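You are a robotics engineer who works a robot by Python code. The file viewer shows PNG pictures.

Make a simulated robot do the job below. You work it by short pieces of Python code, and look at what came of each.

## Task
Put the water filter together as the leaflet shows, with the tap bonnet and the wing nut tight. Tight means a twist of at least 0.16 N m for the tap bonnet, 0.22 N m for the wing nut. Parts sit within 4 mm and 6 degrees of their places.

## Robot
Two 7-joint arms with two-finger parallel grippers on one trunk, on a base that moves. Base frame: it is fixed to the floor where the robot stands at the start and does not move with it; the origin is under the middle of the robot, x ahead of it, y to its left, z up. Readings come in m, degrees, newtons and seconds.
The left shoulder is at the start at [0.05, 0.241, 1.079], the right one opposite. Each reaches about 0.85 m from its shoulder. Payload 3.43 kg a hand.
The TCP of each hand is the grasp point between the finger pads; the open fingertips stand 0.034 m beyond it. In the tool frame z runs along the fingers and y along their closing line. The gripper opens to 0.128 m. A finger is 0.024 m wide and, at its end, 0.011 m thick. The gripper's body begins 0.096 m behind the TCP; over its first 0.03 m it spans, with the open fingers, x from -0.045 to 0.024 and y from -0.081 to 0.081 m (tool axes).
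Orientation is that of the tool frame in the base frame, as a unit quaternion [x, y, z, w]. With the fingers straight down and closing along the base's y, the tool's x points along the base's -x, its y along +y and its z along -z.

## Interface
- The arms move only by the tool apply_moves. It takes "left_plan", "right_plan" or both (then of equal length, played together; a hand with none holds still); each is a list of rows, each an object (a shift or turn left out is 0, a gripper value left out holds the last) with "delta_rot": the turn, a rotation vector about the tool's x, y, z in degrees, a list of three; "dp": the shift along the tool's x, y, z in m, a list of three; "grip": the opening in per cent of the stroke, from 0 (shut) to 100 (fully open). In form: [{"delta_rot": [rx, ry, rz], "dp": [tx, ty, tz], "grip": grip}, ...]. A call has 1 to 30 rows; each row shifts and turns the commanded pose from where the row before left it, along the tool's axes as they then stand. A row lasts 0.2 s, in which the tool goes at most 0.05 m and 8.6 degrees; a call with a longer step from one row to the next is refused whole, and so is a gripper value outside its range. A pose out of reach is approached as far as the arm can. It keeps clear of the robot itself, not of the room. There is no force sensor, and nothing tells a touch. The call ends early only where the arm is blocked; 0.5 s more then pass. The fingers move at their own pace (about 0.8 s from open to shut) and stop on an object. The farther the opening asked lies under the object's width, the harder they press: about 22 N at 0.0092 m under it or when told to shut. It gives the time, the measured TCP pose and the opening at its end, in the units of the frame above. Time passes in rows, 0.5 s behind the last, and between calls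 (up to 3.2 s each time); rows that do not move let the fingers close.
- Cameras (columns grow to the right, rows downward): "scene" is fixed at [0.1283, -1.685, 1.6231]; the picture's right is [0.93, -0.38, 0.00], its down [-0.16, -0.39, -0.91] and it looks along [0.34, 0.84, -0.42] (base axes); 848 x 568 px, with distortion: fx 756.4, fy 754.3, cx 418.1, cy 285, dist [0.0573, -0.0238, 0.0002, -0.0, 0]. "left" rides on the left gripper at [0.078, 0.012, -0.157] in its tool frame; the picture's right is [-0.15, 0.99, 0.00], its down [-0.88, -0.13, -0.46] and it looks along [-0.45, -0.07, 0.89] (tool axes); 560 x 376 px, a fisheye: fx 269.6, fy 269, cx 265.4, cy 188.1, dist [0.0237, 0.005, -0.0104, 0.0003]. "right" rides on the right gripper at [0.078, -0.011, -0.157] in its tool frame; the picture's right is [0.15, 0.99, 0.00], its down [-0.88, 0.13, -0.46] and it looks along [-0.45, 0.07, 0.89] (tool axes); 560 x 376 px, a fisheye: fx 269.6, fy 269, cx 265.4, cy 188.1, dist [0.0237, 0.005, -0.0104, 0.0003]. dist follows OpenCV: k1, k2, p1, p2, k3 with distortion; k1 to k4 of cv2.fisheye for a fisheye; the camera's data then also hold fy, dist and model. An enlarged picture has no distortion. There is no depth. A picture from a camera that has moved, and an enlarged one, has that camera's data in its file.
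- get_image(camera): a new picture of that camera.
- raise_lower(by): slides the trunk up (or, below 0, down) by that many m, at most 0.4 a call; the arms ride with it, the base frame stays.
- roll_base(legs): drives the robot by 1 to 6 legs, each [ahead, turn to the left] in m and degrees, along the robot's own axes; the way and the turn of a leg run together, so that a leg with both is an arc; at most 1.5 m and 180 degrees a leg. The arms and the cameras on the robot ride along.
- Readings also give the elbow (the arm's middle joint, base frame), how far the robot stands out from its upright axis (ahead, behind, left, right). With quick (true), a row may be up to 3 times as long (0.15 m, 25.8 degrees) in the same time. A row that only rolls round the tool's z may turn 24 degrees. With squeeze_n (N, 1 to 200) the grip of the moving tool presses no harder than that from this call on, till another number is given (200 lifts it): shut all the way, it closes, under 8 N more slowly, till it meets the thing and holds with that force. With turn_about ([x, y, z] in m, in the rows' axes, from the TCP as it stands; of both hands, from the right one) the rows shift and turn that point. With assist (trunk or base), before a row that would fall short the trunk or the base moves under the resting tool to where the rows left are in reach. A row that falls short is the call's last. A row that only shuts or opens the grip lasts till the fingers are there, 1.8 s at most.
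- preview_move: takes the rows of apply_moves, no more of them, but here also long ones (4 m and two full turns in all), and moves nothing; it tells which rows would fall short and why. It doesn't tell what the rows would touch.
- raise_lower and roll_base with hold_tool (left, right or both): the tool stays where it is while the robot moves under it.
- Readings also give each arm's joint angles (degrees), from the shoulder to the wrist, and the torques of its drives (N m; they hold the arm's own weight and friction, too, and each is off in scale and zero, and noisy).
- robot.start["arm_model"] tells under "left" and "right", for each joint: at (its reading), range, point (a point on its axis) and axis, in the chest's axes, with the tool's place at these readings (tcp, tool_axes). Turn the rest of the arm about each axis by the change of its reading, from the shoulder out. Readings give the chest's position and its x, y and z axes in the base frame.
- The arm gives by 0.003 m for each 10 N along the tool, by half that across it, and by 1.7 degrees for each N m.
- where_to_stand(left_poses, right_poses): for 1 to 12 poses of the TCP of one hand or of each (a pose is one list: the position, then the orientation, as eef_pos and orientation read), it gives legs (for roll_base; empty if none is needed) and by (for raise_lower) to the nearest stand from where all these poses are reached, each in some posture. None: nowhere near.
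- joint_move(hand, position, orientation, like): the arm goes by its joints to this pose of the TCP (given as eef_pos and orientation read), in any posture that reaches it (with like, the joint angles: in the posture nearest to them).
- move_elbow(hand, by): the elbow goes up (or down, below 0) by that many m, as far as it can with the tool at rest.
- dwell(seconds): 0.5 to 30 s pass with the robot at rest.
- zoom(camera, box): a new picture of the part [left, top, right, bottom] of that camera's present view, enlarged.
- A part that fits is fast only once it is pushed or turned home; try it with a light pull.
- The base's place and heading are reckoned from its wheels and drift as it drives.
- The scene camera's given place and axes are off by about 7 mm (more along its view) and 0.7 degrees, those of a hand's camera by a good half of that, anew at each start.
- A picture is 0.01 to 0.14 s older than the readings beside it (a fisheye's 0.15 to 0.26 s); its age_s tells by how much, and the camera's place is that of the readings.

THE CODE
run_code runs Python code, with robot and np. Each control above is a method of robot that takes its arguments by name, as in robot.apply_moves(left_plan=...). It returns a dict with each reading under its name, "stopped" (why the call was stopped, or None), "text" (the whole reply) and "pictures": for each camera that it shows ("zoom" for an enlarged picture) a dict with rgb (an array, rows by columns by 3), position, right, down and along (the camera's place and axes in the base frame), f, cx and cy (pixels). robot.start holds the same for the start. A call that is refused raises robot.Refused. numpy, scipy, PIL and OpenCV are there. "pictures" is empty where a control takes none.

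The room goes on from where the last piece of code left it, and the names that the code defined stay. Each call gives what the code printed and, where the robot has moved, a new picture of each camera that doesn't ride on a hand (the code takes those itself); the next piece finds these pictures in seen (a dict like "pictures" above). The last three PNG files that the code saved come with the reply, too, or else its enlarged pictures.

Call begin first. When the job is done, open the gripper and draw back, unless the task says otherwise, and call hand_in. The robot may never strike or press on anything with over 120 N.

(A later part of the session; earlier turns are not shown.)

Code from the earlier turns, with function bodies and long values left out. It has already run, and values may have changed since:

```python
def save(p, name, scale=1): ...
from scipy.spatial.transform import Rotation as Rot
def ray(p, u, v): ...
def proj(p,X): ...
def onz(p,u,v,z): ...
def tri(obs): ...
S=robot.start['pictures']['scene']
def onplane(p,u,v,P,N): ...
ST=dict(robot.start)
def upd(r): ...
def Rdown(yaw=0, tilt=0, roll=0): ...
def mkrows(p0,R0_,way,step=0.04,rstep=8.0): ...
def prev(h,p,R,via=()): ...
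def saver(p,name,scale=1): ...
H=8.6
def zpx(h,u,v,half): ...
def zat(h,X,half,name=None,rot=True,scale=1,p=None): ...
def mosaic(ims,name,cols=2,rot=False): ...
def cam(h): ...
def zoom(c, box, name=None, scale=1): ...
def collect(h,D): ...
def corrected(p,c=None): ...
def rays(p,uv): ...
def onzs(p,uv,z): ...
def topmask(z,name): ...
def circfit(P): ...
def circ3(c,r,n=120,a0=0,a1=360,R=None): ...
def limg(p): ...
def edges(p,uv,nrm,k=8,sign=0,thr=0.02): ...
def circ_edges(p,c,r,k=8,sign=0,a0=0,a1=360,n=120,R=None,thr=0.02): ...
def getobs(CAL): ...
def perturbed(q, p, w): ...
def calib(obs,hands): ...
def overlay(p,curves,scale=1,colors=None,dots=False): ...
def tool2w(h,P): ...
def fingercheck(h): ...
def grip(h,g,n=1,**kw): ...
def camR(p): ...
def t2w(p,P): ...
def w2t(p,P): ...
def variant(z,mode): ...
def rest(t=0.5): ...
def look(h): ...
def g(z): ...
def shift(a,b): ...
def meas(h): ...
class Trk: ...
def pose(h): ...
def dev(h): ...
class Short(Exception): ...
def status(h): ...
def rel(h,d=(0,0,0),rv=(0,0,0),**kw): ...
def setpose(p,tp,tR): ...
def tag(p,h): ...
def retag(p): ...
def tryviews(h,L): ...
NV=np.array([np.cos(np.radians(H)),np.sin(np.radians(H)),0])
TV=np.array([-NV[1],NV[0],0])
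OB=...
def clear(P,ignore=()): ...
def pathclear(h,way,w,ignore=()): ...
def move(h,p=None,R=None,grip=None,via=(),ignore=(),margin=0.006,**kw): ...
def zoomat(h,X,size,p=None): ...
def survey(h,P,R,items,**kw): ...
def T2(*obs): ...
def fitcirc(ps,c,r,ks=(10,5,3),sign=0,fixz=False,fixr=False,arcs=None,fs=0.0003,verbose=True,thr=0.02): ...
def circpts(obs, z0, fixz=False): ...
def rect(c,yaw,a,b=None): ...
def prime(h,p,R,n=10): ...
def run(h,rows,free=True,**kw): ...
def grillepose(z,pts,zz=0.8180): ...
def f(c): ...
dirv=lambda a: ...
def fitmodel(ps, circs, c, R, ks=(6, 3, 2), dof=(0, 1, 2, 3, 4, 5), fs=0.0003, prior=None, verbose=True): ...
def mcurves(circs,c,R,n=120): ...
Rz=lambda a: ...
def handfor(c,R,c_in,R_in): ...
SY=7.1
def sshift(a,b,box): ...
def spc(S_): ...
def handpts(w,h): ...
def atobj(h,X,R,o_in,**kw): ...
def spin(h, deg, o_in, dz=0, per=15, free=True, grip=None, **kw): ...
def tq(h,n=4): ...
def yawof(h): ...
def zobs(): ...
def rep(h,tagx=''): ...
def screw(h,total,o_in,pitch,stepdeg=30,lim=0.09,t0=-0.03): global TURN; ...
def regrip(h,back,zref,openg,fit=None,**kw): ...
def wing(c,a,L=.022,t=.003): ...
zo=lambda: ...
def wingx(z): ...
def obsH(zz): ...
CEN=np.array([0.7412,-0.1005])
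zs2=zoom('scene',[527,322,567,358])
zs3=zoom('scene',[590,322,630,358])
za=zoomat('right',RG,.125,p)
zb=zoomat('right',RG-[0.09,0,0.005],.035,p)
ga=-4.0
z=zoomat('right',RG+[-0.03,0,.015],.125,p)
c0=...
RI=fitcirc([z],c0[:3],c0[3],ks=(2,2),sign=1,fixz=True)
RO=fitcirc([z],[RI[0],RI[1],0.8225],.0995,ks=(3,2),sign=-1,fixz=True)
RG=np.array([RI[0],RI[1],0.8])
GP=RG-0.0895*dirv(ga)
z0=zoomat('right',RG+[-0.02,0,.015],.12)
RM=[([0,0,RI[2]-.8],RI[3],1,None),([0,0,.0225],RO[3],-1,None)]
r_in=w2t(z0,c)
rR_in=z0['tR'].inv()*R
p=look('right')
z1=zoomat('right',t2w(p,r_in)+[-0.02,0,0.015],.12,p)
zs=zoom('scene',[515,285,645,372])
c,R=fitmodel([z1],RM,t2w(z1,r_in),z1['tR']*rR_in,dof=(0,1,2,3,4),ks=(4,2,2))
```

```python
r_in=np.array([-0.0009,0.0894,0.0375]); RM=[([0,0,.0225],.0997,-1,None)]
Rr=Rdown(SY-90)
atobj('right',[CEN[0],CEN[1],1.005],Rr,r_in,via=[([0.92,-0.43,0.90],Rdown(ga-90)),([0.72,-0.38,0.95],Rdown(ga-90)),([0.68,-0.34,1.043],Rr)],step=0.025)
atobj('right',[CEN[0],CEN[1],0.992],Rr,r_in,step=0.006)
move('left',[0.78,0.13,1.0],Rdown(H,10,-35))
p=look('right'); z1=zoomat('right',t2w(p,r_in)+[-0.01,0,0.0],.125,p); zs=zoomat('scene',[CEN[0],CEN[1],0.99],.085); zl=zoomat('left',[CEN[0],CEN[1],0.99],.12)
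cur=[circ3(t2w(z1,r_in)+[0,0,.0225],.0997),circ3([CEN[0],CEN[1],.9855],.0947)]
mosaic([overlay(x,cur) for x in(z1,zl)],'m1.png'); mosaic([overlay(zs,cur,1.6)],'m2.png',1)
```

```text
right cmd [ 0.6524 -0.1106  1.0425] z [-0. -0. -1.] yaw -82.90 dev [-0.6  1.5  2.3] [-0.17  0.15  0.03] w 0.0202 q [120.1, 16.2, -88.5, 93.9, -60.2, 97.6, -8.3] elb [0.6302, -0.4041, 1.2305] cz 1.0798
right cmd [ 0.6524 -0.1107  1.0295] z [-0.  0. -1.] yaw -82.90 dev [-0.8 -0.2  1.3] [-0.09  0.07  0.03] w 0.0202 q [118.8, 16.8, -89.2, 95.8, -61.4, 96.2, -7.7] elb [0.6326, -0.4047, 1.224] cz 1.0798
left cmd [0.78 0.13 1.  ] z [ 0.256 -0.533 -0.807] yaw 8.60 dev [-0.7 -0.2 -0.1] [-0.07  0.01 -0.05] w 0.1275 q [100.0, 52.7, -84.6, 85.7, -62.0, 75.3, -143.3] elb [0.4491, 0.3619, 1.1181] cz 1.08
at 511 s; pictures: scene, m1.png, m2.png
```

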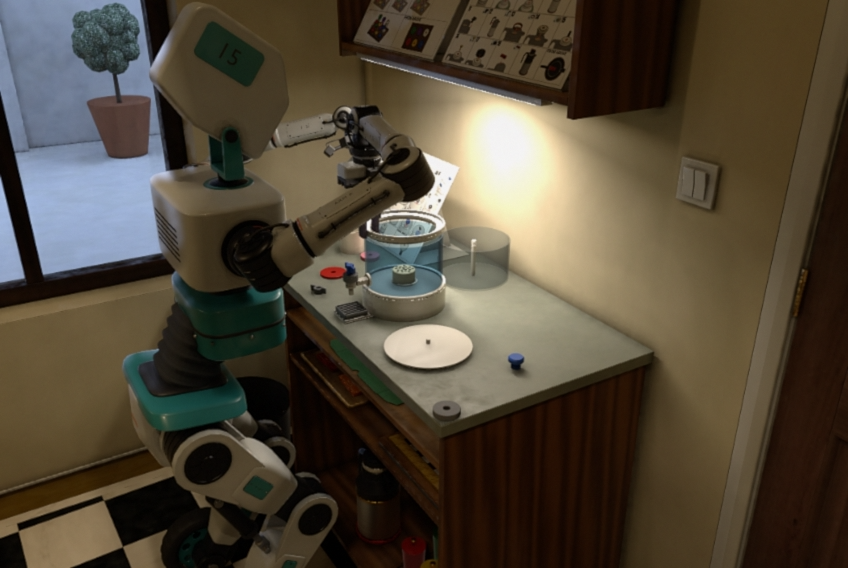

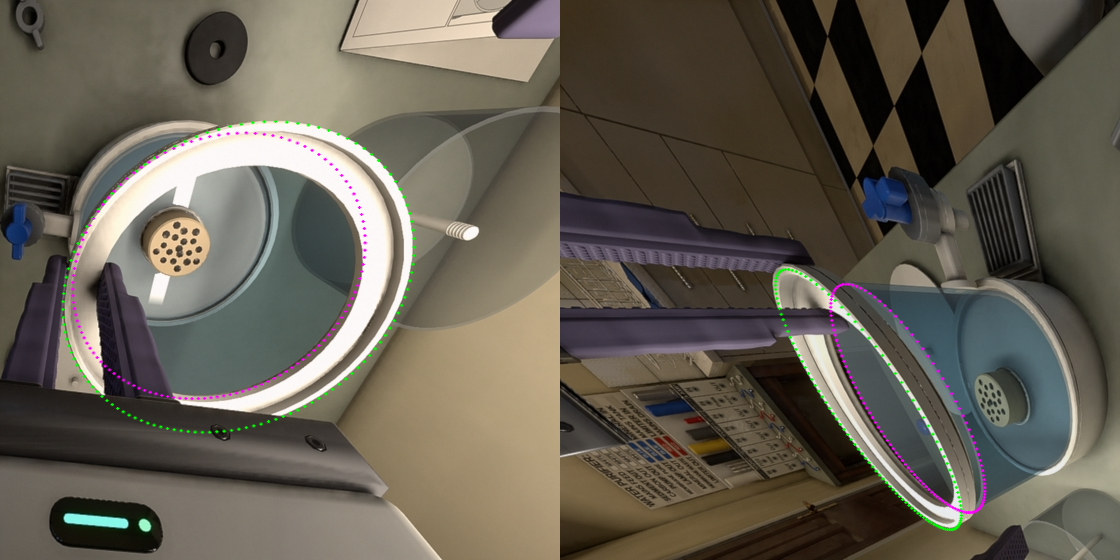

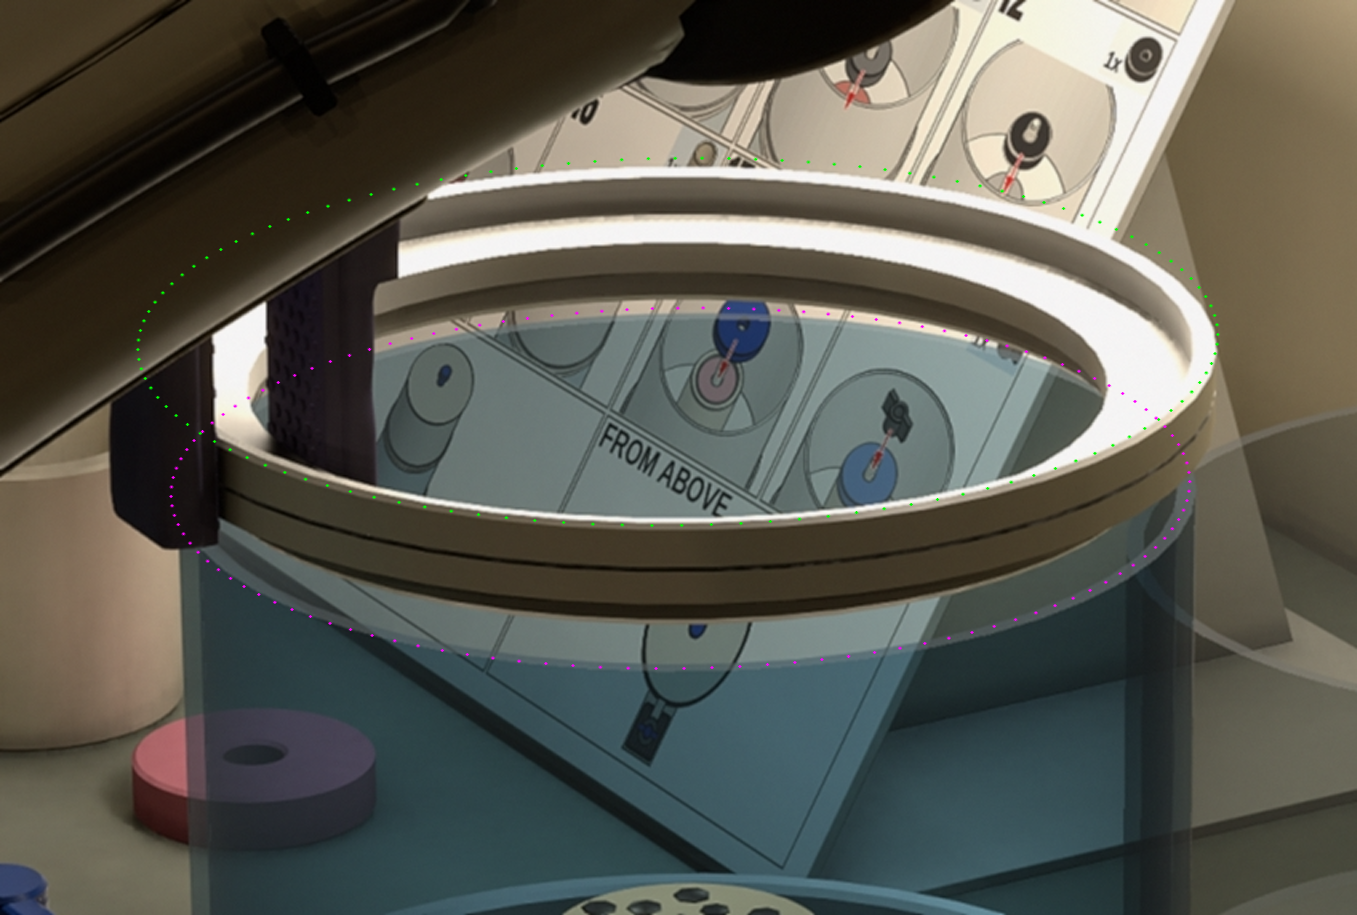

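```python
zq=zoomat('right',[CEN[0],CEN[1],0.8926],.04); sc_=fitcirc([zq],[CEN[0],CEN[1],0.8926],.027,ks=(10,5,3),fixz=True)
zq2=zoomat('left',[CEN[0],CEN[1],0.8926],.04); sc2=fitcirc([zq2],[CEN[0],CEN[1],0.8926],.027,ks=(14,6,3),fixz=True)
c,R=fitmodel([z1],RM,t2w(z1,r_in),Rz(0),dof=(0,1),ks=(3,2,2)); c2,R=fitmodel([zl],RM,t2w(z1,r_in),Rz(0),dof=(0,1),ks=(3,2,2))
print('stone-ring right cam',((sc_[:2]-c[:2])*1000).round(1),'left cam',((sc2[:2]-c2[:2])*1000).round(1))
RX=CEN+[0.0011,-0.0004]
zsf=lambda: zoomat('scene',[CEN[0],CEN[1],0.99],.085)
zp=zsf()
for zz in (0.988,0.985,0.982,0.979,0.9765,0.974):
    atobj('right',[RX[0],RX[1],zz],Rr,r_in,step=0.004,free=False,ignore=['tank'],quiet=True); rest(); z=zsf()
    print(zz,dev('right'),'far side',sshift(zp,z,(640,190,775,330)),'finger',sshift(zp,z,(60,290,150,380)),'tank',sshift(zp,z,(690,430,770,560)),ST['right_joint torques'][:4]); zp=z
    if dev('right')[0][2]>3.5: break
save(z,'m1.png',1.6)
```

```text
circle [ 0.7417 -0.1007  0.8926  0.0274] n [89] inl 0.87 med mm 0.12
circle [ 0.7394 -0.1008  0.8926  0.0281] n [117] inl 0.74 med mm 0.14
pose [ 0.7401 -0.1003  0.992 ] tilt x,y / yaw [0. 0. 0.] n 56 inl 0.68 med 0.18
pose [ 0.7395 -0.1049  0.992 ] tilt x,y / yaw [0. 0. 0.] n 50 inl 0.32 med 0.44
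stone-ring right cam [ 1.7 -0.4] left cam [-0.2  4. ]
0.988 (array([ 0. , -0.5,  1.6]), array([-0.17,  0.15,  0.03])) far side (array([ 4.2, 11.3], dtype=float32), 0.99) finger (array([ 4. , 10.7], dtype=float32), 0.98) tank (array([0., 0.], dtype=float32), 1.0) [11.86, 1.57, 5.55, -2.8]
0.985 (array([-1.1,  0.4,  1.3]), array([-0.09,  0.08,  0.03])) far side (array([0.1, 9.5], dtype=float32), 0.99) finger (array([ 0.7, 10. ], dtype=float32), 1.0) tank (array([-0., -0.], dtype=float32), 1.0) [11.51, 0.96, 5.5, -2.7]
0.982 (array([0. , 0.8, 0.4]), array([-0.09,  0.08,  0.03])) far side (array([0.3, 9.6], dtype=float32), 1.0) finger (array([0.1, 9.4], dtype=float32), 1.0) tank (array([0., 0.], dtype=float32), 1.0) [11.42, 1.69, 5.6, -2.73]
0.979 (array([-0.3,  0.2,  0.6]), array([-0.09,  0.08,  0.03])) far side (array([-0. ,  7.8], dtype=float32), 1.0) finger (array([0.2, 7.8], dtype=float32), 1.0) tank (array([0., 0.], dtype=float32), 1.0) [11.7, 1.35, 5.54, -2.69]
0.9765 (array([0.3, 1. , 1.5]), array([ 0.02, -0.32, -0.04])) far side (array([0.5, 4.2], dtype=float32), 1.0) finger (array([0.2, 7.7], dtype=float32), 1.0) tank (array([0., 0.], dtype=float32), 1.0) [11.11, 0.83, 4.88, -2.36]
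0.974 (array([0.2, 1. , 4. ]), array([ 0.02, -0.32, -0.04])) far side (array([-0.1, -0. ], dtype=float32), 1.0) finger (array([-0.1,  0.1], dtype=float32), 1.0) tank (array([-0., -0.], dtype=float32), 1.0) [9.07, 0.38, 3.44, -1.61]
at 518 s; pictures: scene, m1.png
```

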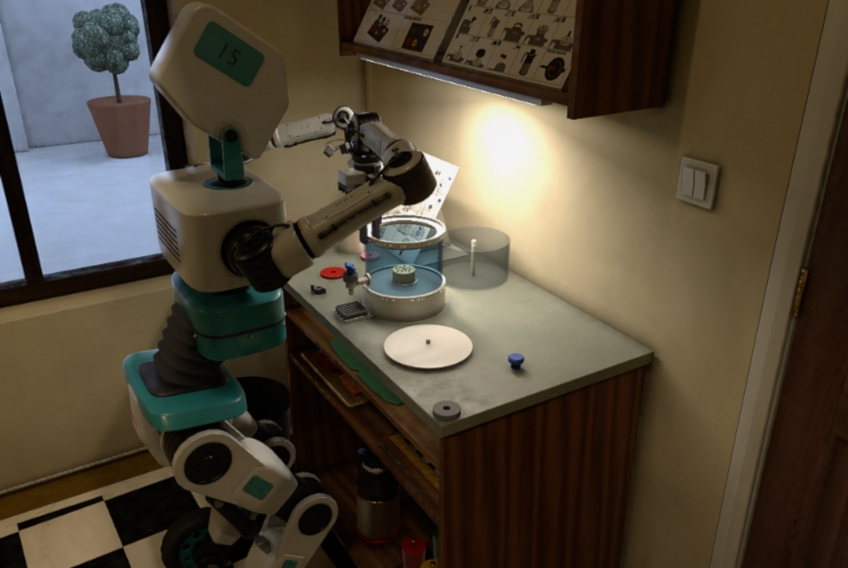

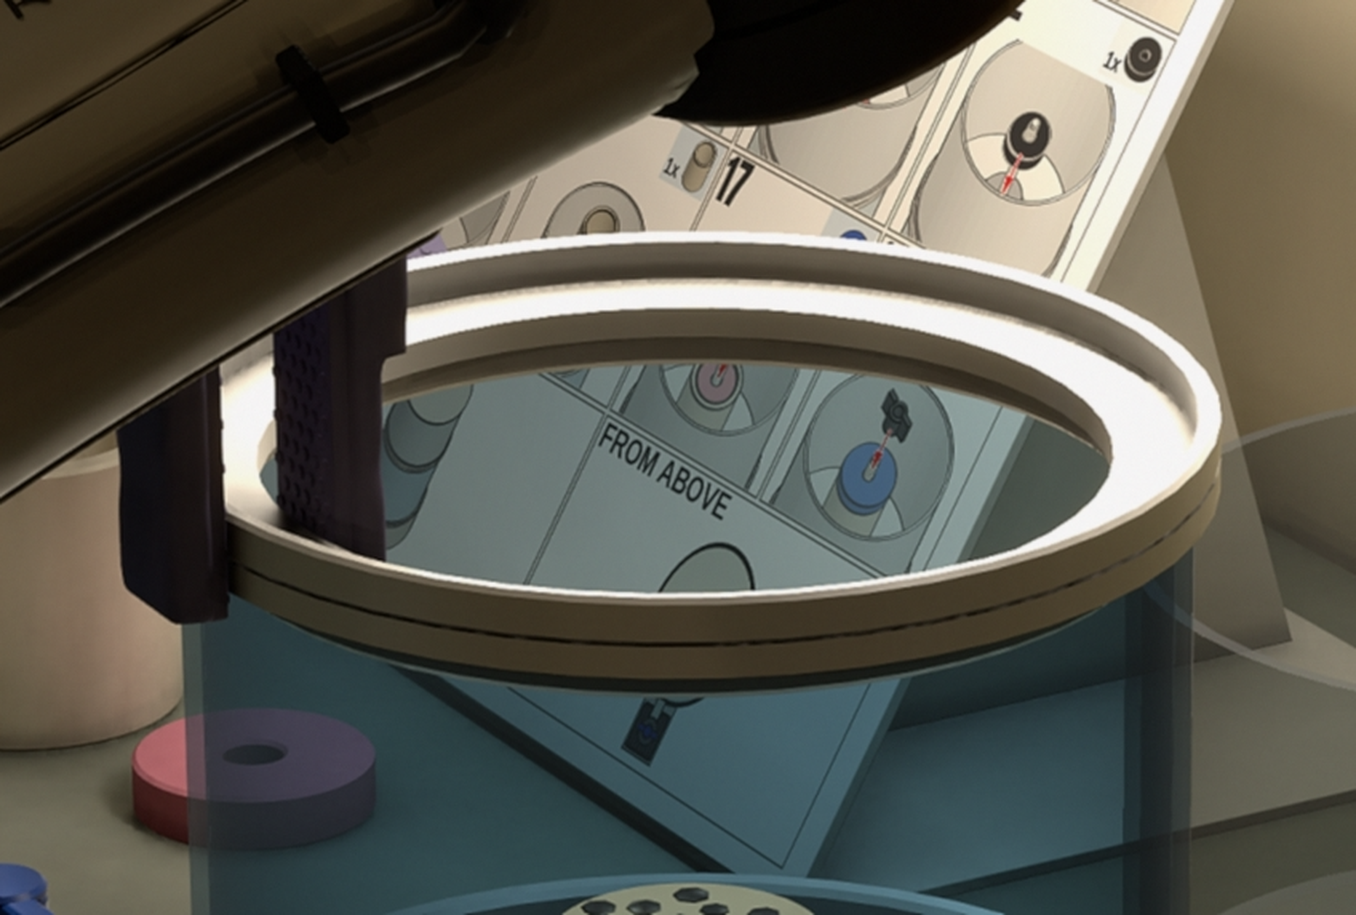

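```python
zp=z
for zz in (0.9765,0.9785,0.9758):
    atobj('right',[RX[0],RX[1],zz],Rr,r_in,step=0.004,free=False,ignore=['tank'],quiet=True); rest(); z=zsf()
    print(zz,dev('right')[0],'far side',sshift(zp,z,(640,190,775,330)),'finger',sshift(zp,z,(60,290,150,380)),'tank',sshift(zp,z,(690,430,770,560)))
grip('right',28); rel('right',[0,0,0.05],step=0.015,ignore=['tank'])
OB['collar']=[RX[0],RX[1],.1,.978,1.0,.079]
p=look('right'); z1=zoomat('right',[RX[0],RX[1],0.99],.125,p); z=zsf(); print(sshift(zp,z,(640,190,775,330)))
zl=zoomat('left',[CEN[0],CEN[1],0.99],.12)
zpost=zoom('left',[70,130,220,280])
mosaic([z1,zl,zpost],'m1.png',3); save(z,'m2.png',1.3)
```

```text
0.9765 [0.3 1.  1.6] far side (array([ 0.1, -0.1], dtype=float32), 1.0) finger (array([ 0.2, -0.6], dtype=float32), 1.0) tank (array([0., 0.], dtype=float32), 1.0)
0.9785 [-0.5  0.5 -0.2] far side (array([ 0. , -0.5], dtype=float32), 1.0) finger (array([ 0.3, -4. ], dtype=float32), 1.0) tank (array([0., 0.], dtype=float32), 1.0)
0.9758 [-0.1  0.2  3. ] far side (array([ 0.1, -0. ], dtype=float32), 1.0) finger (array([ 0.2, -0.2], dtype=float32), 1.0) tank (array([0., 0.], dtype=float32), 1.0)
right cmd [ 0.6534 -0.1111  1.0633] z [ 0.  0. -1.] yaw -82.90 dev [-1.1 -0.1  2.1] [-0.07 -0.25 -0.04] w 0.0365 q [122.2, 16.0, -87.6, 91.5, -58.6, 99.6, -9.5] elb [0.6199, -0.4021, 1.2419] cz 1.0772
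(array([ 0.1, -0. ], dtype=float32), 1.0)
at 523 s; pictures: scene, m1.png, m2.png
```

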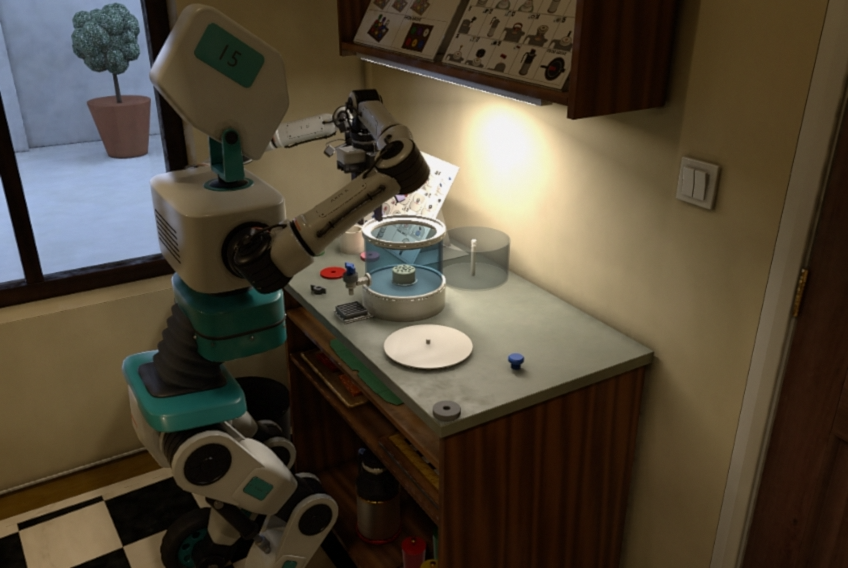

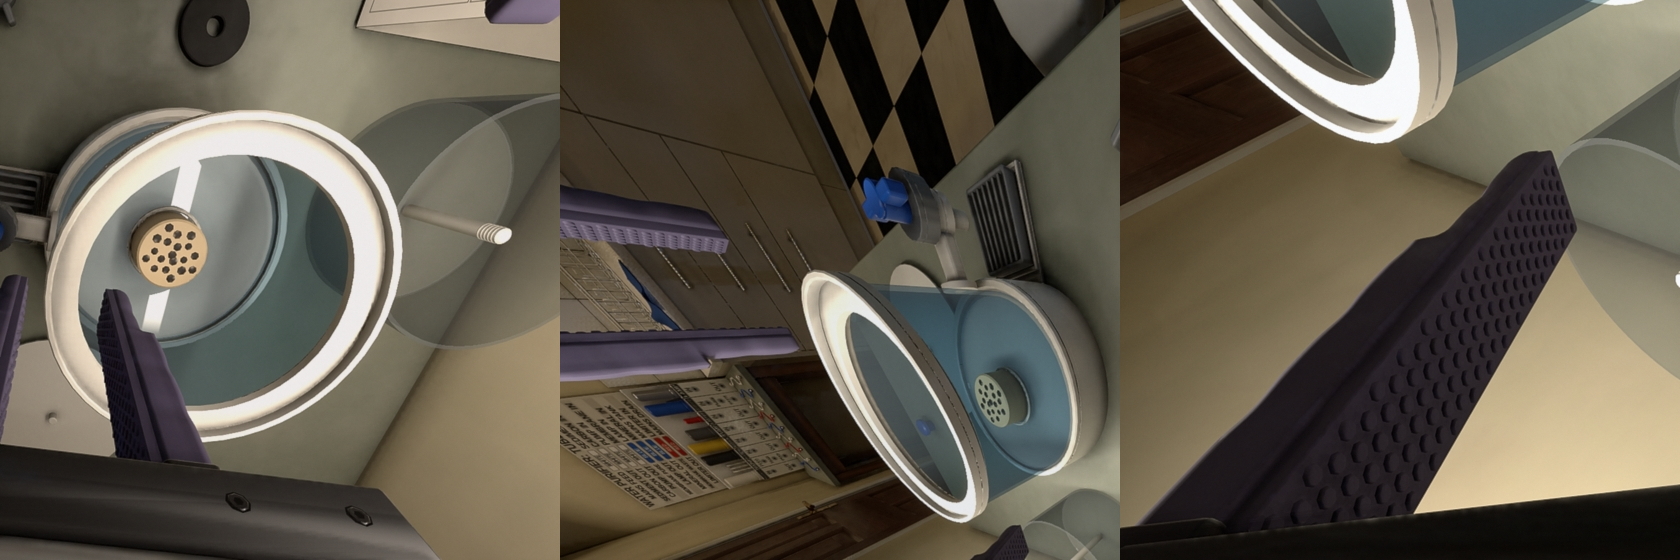

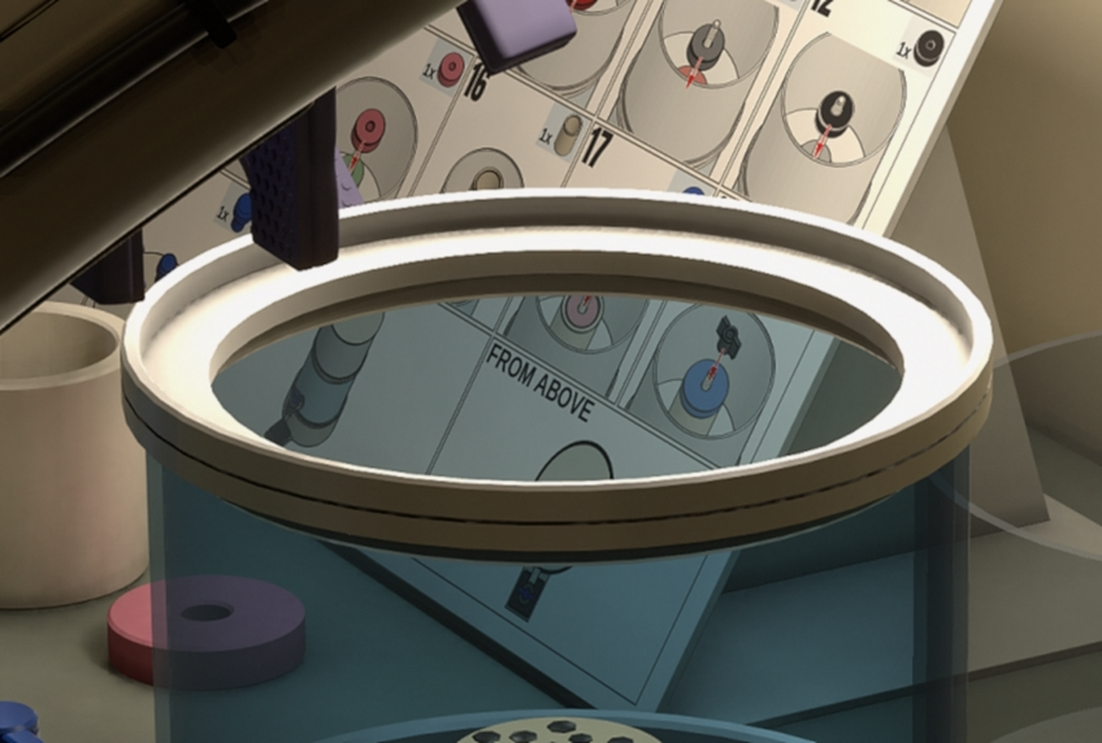

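```python
Sc=corrected(S)
c_br=onz(Sc,413,264,0.80); print('leaflet bottom right',c_br,c_br@NV,c_br@TV)
c_tr=onplane(Sc,460,167,c_br,TV); print('top right',c_tr,c_tr@NV)
zs=zoom('scene',[430,215,520,300])
c0=circpts([(zs,[(90,150),(430,85),(630,190),(400,255),(200,105),(200,232)])],0.912,fixz=True) if False else None
ROD=np.array([0.9748,-0.0126,0.9005])
mosaic([overlay(zs,[circ3([ROD[0],ROD[1],z],.0945) for z in (0.80,0.905,0.915)],1.5)],'m1.png',1)
move('right',[0.70,-0.38,1.03],Rdown(-40),via=[([0.62,-0.28,1.06],Rdown(-70))])
HP=handpts(0.03,'left')
for tilt in (45,50,55):
  for hd in (-40,-30,-20,-10):
    for flip in (0,1):
        R=Rdown(hd,tilt)*Rot.from_euler('z',180*flip,degrees=True); G=ROD-[0,0,0.016]; P=G-R.apply([0,0,0.018])
        cl={}
        for dz in (0,0.05,0.1,0.15,0.21):
            for k,v in clear(P+[0,0,dz]+R.apply(HP),['rod']+(['upper'] if dz else [])).items(): cl[k]=min(cl.get(k,9),v)
        k=min(cl,key=cl.get); print(tilt,hd,flip,k,round(cl[k],3),{a:round(cl[a],3) for a in('cabinet','leaflet','collar')})
```

```text
leaflet bottom right [0.8546 0.1217 0.8   ] 0.86321103649741 -0.007453509113837853
top right [1.005  0.1445 1.0548] 1.0153044463878331
right cmd [ 0.7  -0.38  1.03] z [ 0. -0. -1.] yaw -40.00 dev [-1.1  0.8  1.7] [-0.14 -0.07 -0.13] w 0.0365 q [116.1, 60.8, -86.0, 108.5, -68.5, 110.8, -79.0] elb [0.5475, -0.6133, 1.1514] cz 1.0776
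45 -40 0 cabinet -0.034 {'cabinet': np.float64(-0.034), 'leaflet': np.float64(0.006), 'collar': np.float64(0.036)}
45 -40 1 cabinet -0.035 {'cabinet': np.float64(-0.035), 'leaflet': np.float64(0.002), 'collar': np.float64(0.036)}
45 -30 0 cabinet -0.025 {'cabinet': np.float64(-0.025), 'leaflet': np.float64(0.017), 'collar': np.float64(0.014)}
45 -30 1 cabinet -0.025 {'cabinet': np.float64(-0.025), 'leaflet': np.float64(0.015), 'collar': np.float64(0.014)}
45 -20 0 cabinet -0.017 {'cabinet': np.float64(-0.017), 'leaflet': np.float64(0.03), 'collar': np.float64(-0.003)}
45 -20 1 cabinet -0.017 {'cabinet': np.float64(-0.017), 'leaflet': np.float64(0.023), 'collar': np.float64(-0.001)}
45 -10 0 collar -0.008 {'cabinet': np.float64(-0.007), 'leaflet': np.float64(0.04), 'collar': np.float64(-0.008)}
45 -10 1 cabinet -0.012 {'cabinet': np.float64(-0.012), 'leaflet': np.float64(0.041), 'collar': np.float64(-0.007)}
50 -40 0 cabinet -0.021 {'cabinet': np.float64(-0.021), 'leaflet': np.float64(0.002), 'collar': np.float64(0.036)}
50 -40 1 cabinet -0.021 {'cabinet': np.float64(-0.021), 'leaflet': np.float64(-0.001), 'collar': np.float64(0.036)}
50 -30 0 cabinet -0.009 {'cabinet': np.float64(-0.009), 'leaflet': np.float64(0.014), 'collar': np.float64(0.013)}
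50 -30 1 cabinet -0.009 {'cabinet': np.float64(-0.009), 'leaflet': np.float64(0.012), 'collar': np.float64(0.013)}
50 -20 0 tank -0.001 {'cabinet': np.float64(-0.001), 'leaflet': np.float64(0.028), 'collar': np.float64(0.001)}
50 -20 1 collar -0.005 {'cabinet': np.float64(-0.005), 'leaflet': np.float64(0.021), 'collar': np.float64(-0.005)}
50 -10 0 collar -0.003 {'cabinet': np.float64(0.006), 'leaflet': np.float64(0.039), 'collar': np.float64(-0.003)}
50 -10 1 collar -0.007 {'cabinet': np.float64(-0.005), 'leaflet': np.float64(0.039), 'collar': np.float64(-0.007)}
55 -40 0 cabinet -0.004 {'cabinet': np.float64(-0.004), 'leaflet': np.float64(0.0), 'collar': np.float64(0.036)}
55 -40 1 leaflet -0.004 {'cabinet': np.float64(-0.004), 'leaflet': np.float64(-0.004), 'collar': np.float64(0.036)}
55 -30 0 cabinet 0.005 {'cabinet': np.float64(0.005), 'leaflet': np.float64(0.011), 'collar': np.float64(0.013)}
55 -30 1 cabinet 0.004 {'cabinet': np.float64(0.004), 'leaflet': np.float64(0.011), 'collar': np.float64(0.012)}
55 -20 0 collar -0.003 {'cabinet': np.float64(0.015), 'leaflet': np.float64(0.026), 'collar': np.float64(-0.003)}
55 -20 1 collar -0.006 {'cabinet': np.float64(0.004), 'leaflet': np.float64(0.02), 'collar': np.float64(-0.006)}
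55 -10 0 collar -0.007 {'cabinet': np.float64(0.021), 'leaflet': np.float64(0.037), 'collar': np.float64(-0.007)}
55 -10 1 collar -0.006 {'cabinet': np.float64(0.004), 'leaflet': np.float64(0.037), 'collar': np.float64(-0.006)}
at 526 s; pictures: scene, m1.png
```

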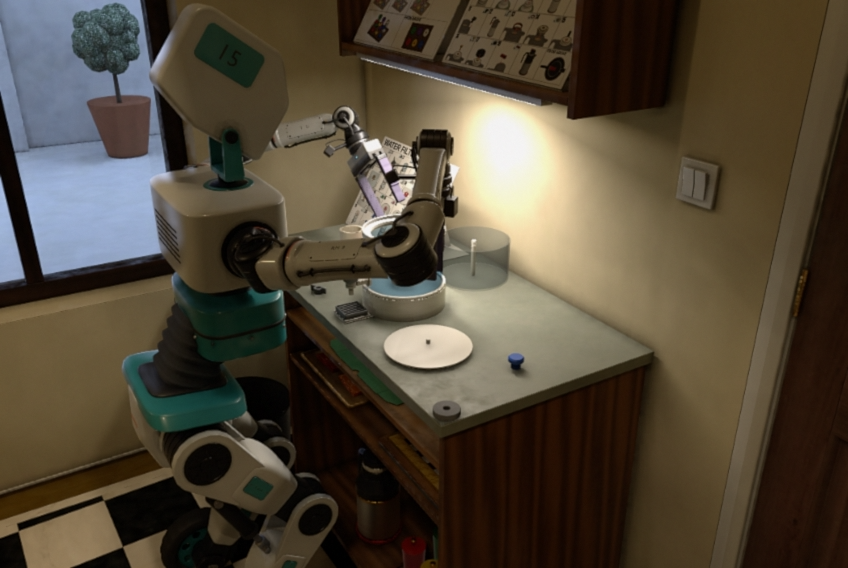

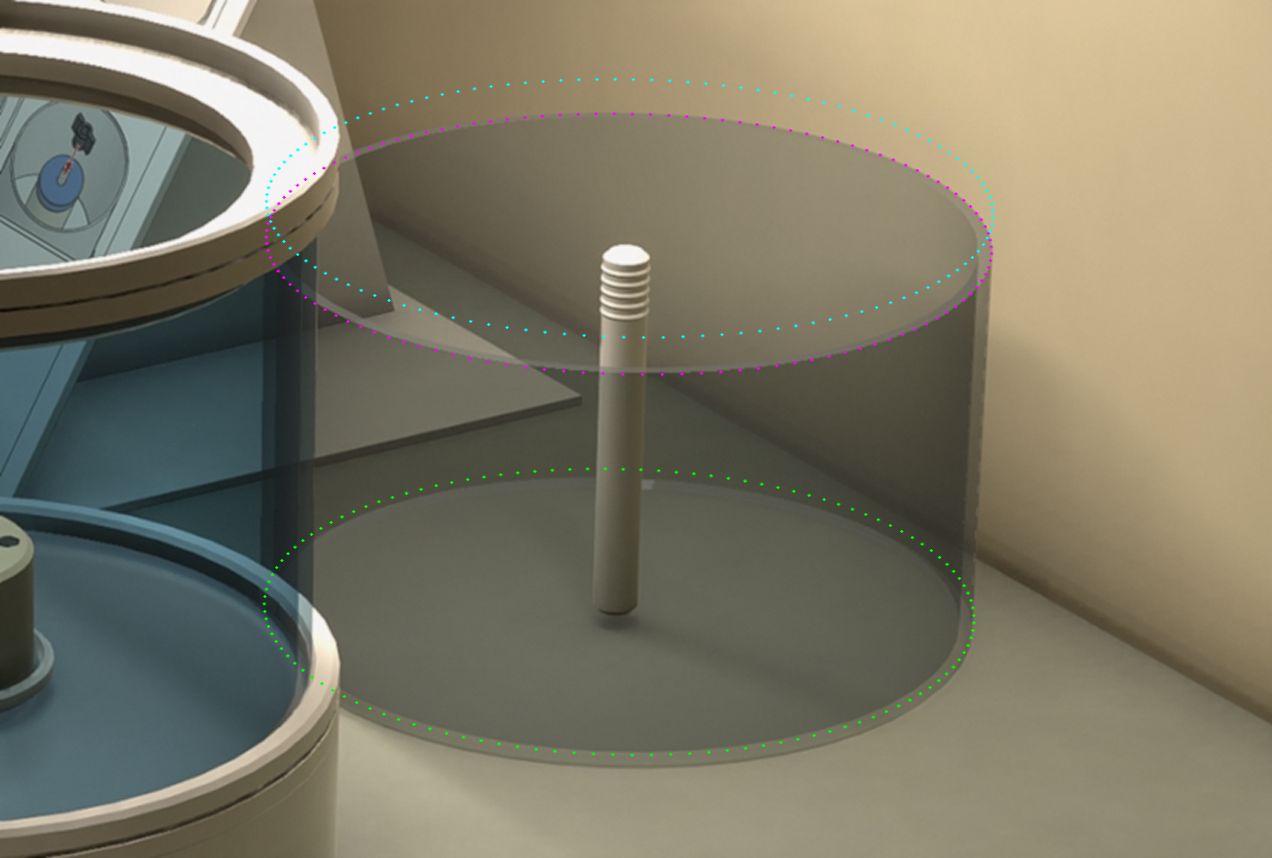

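```python
import inspect
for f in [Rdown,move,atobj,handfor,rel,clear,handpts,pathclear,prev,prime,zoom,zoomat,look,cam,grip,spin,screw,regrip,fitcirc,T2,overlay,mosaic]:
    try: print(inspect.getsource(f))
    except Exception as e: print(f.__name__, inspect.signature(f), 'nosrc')
print(OB)
status()
```

```text
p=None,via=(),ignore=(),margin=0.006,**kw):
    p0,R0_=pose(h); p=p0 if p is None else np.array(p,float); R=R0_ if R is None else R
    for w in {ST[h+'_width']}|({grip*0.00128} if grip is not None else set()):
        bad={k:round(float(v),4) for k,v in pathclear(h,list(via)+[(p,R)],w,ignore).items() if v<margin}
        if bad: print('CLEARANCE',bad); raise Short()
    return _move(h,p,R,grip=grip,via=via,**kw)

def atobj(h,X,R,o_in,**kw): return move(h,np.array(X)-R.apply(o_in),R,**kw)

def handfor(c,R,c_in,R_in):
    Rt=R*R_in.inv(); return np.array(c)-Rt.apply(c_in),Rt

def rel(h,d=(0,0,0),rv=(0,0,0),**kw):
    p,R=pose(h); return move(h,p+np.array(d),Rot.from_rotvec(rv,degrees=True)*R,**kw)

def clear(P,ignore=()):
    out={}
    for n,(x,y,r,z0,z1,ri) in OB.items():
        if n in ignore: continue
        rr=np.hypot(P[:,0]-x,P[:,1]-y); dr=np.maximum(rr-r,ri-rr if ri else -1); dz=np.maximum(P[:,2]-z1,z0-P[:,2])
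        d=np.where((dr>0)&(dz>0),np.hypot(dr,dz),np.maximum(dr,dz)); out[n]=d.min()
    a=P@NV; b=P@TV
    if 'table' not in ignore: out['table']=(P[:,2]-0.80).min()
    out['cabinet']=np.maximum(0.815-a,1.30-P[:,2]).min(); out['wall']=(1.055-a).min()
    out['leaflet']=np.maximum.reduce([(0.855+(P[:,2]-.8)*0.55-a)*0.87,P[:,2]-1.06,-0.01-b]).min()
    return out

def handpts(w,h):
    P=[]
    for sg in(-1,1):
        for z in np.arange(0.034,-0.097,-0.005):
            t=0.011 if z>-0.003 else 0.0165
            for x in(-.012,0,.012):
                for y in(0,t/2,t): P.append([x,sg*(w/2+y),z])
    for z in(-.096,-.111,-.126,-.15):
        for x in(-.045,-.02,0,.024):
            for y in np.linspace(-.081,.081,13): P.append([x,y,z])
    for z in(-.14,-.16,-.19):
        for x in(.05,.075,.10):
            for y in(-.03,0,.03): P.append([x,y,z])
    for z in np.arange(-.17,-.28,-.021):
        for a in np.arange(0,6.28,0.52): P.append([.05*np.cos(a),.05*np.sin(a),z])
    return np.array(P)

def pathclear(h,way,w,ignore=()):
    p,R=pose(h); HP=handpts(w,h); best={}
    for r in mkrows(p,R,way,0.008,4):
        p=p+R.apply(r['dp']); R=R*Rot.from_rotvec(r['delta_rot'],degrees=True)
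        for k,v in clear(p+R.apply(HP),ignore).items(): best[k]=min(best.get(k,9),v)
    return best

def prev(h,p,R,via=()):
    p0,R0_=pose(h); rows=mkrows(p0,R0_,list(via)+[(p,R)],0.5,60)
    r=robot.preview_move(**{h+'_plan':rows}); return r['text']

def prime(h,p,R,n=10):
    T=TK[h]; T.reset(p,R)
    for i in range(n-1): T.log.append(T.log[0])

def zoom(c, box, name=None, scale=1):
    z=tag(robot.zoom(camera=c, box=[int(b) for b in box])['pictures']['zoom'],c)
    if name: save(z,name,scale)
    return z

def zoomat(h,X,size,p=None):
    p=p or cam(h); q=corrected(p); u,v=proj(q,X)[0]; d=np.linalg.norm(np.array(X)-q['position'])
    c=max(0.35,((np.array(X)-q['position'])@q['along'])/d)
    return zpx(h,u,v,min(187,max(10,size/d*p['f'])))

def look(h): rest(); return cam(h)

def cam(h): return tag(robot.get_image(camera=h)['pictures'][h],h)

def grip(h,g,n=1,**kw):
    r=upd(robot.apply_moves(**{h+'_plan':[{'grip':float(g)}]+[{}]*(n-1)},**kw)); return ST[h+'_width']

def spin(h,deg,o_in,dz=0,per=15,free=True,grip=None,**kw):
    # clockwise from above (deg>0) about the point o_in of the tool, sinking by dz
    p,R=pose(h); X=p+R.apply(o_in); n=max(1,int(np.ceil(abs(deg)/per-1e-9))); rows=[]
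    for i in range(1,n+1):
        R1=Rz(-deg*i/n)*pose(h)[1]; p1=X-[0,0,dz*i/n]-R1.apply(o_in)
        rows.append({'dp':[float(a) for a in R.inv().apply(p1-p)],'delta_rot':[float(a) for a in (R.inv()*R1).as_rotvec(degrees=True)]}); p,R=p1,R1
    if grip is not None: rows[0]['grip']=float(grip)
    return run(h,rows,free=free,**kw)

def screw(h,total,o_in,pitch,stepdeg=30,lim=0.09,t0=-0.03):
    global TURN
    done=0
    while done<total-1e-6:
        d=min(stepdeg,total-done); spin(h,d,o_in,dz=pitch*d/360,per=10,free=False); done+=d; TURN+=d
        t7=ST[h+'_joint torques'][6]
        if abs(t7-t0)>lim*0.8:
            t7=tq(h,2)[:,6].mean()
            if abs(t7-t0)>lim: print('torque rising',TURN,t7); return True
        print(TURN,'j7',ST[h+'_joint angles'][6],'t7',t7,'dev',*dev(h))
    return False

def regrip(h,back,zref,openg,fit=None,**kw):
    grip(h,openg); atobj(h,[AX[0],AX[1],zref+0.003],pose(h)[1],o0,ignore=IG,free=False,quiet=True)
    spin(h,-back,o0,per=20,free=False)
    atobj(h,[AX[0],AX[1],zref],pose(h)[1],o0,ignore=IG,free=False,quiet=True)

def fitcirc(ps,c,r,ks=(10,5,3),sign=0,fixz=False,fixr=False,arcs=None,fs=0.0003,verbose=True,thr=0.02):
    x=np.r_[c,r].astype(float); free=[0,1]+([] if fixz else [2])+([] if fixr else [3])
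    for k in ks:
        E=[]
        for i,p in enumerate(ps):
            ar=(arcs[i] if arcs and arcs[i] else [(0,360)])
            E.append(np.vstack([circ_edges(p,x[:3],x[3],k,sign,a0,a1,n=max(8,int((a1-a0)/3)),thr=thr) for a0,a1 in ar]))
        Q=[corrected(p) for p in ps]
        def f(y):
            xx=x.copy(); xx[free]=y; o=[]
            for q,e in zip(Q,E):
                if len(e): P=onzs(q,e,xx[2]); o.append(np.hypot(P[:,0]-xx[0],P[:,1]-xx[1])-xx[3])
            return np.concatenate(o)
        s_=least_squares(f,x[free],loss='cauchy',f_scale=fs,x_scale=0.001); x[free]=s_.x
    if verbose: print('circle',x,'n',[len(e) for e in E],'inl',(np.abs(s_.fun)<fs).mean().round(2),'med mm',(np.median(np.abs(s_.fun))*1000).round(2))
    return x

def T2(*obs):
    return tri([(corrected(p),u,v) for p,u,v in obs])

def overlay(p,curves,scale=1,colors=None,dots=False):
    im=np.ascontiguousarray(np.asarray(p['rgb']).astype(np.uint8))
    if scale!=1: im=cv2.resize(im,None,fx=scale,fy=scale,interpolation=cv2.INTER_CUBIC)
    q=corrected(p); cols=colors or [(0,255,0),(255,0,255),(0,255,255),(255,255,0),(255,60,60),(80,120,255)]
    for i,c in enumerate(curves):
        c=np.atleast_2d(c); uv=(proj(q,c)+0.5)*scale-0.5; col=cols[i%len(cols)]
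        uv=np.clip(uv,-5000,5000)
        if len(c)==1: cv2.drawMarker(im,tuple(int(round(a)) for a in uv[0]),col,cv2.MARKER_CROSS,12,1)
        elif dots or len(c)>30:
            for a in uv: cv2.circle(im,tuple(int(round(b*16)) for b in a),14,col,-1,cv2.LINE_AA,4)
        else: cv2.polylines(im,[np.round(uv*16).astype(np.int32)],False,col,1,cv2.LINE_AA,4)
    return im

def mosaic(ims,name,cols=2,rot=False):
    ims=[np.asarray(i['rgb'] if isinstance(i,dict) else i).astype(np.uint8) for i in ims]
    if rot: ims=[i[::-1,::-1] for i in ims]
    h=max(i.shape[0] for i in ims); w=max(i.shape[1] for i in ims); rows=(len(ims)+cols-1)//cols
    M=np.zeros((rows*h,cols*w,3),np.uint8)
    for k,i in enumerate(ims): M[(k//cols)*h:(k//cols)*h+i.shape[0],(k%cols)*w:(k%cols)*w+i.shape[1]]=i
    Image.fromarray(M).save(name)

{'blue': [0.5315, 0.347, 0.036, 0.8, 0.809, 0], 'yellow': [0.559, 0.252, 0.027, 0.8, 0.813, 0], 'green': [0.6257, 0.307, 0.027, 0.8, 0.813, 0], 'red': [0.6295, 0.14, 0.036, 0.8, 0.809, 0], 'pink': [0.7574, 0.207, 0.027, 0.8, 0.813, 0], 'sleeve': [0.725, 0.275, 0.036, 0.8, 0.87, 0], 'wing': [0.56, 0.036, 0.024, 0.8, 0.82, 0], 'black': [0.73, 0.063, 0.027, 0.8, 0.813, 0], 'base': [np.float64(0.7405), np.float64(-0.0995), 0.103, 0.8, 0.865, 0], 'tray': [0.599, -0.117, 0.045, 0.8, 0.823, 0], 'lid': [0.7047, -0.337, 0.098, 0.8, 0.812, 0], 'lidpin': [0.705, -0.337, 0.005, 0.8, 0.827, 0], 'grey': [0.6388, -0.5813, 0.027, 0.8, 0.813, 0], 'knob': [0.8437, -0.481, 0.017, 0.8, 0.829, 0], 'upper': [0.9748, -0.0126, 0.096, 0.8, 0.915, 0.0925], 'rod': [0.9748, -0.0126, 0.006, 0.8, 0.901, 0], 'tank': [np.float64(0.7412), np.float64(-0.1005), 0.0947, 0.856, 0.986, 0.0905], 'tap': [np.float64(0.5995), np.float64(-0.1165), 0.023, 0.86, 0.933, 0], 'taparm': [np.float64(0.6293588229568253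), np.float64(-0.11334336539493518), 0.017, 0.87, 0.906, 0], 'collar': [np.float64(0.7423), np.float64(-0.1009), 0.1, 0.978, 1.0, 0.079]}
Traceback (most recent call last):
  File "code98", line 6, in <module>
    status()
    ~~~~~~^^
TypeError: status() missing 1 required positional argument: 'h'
at 526 s; pictures: none, as the robot has not moved
```

```python
status('left'); status('right')
s=cam('scene'); l=cam('left'); r=cam('right')
save(s,'s.png',2); mosaic([l,r],'lr.png')
```

```text
left cmd [0.78 0.13 1.  ] z [ 0.256 -0.533 -0.807] yaw 8.60 dev [ 0.8 -1.   1.5] [-0.1   0.08  0.17] w 0.1275 q [100.3, 52.7, -84.6, 85.7, -62.1, 75.5, -143.0] elb [0.4487, 0.3621, 1.1178] cz 1.0776
right cmd [ 0.7  -0.38  1.03] z [ 0. -0. -1.] yaw -40.00 dev [-1.1  0.8  1.7] [-0.14 -0.07 -0.13] w 0.0365 q [116.1, 60.8, -86.0, 108.5, -68.5, 110.8, -79.0] elb [0.5475, -0.6133, 1.1514] cz 1.0776
at 526 s; pictures: s.png, lr.png
```

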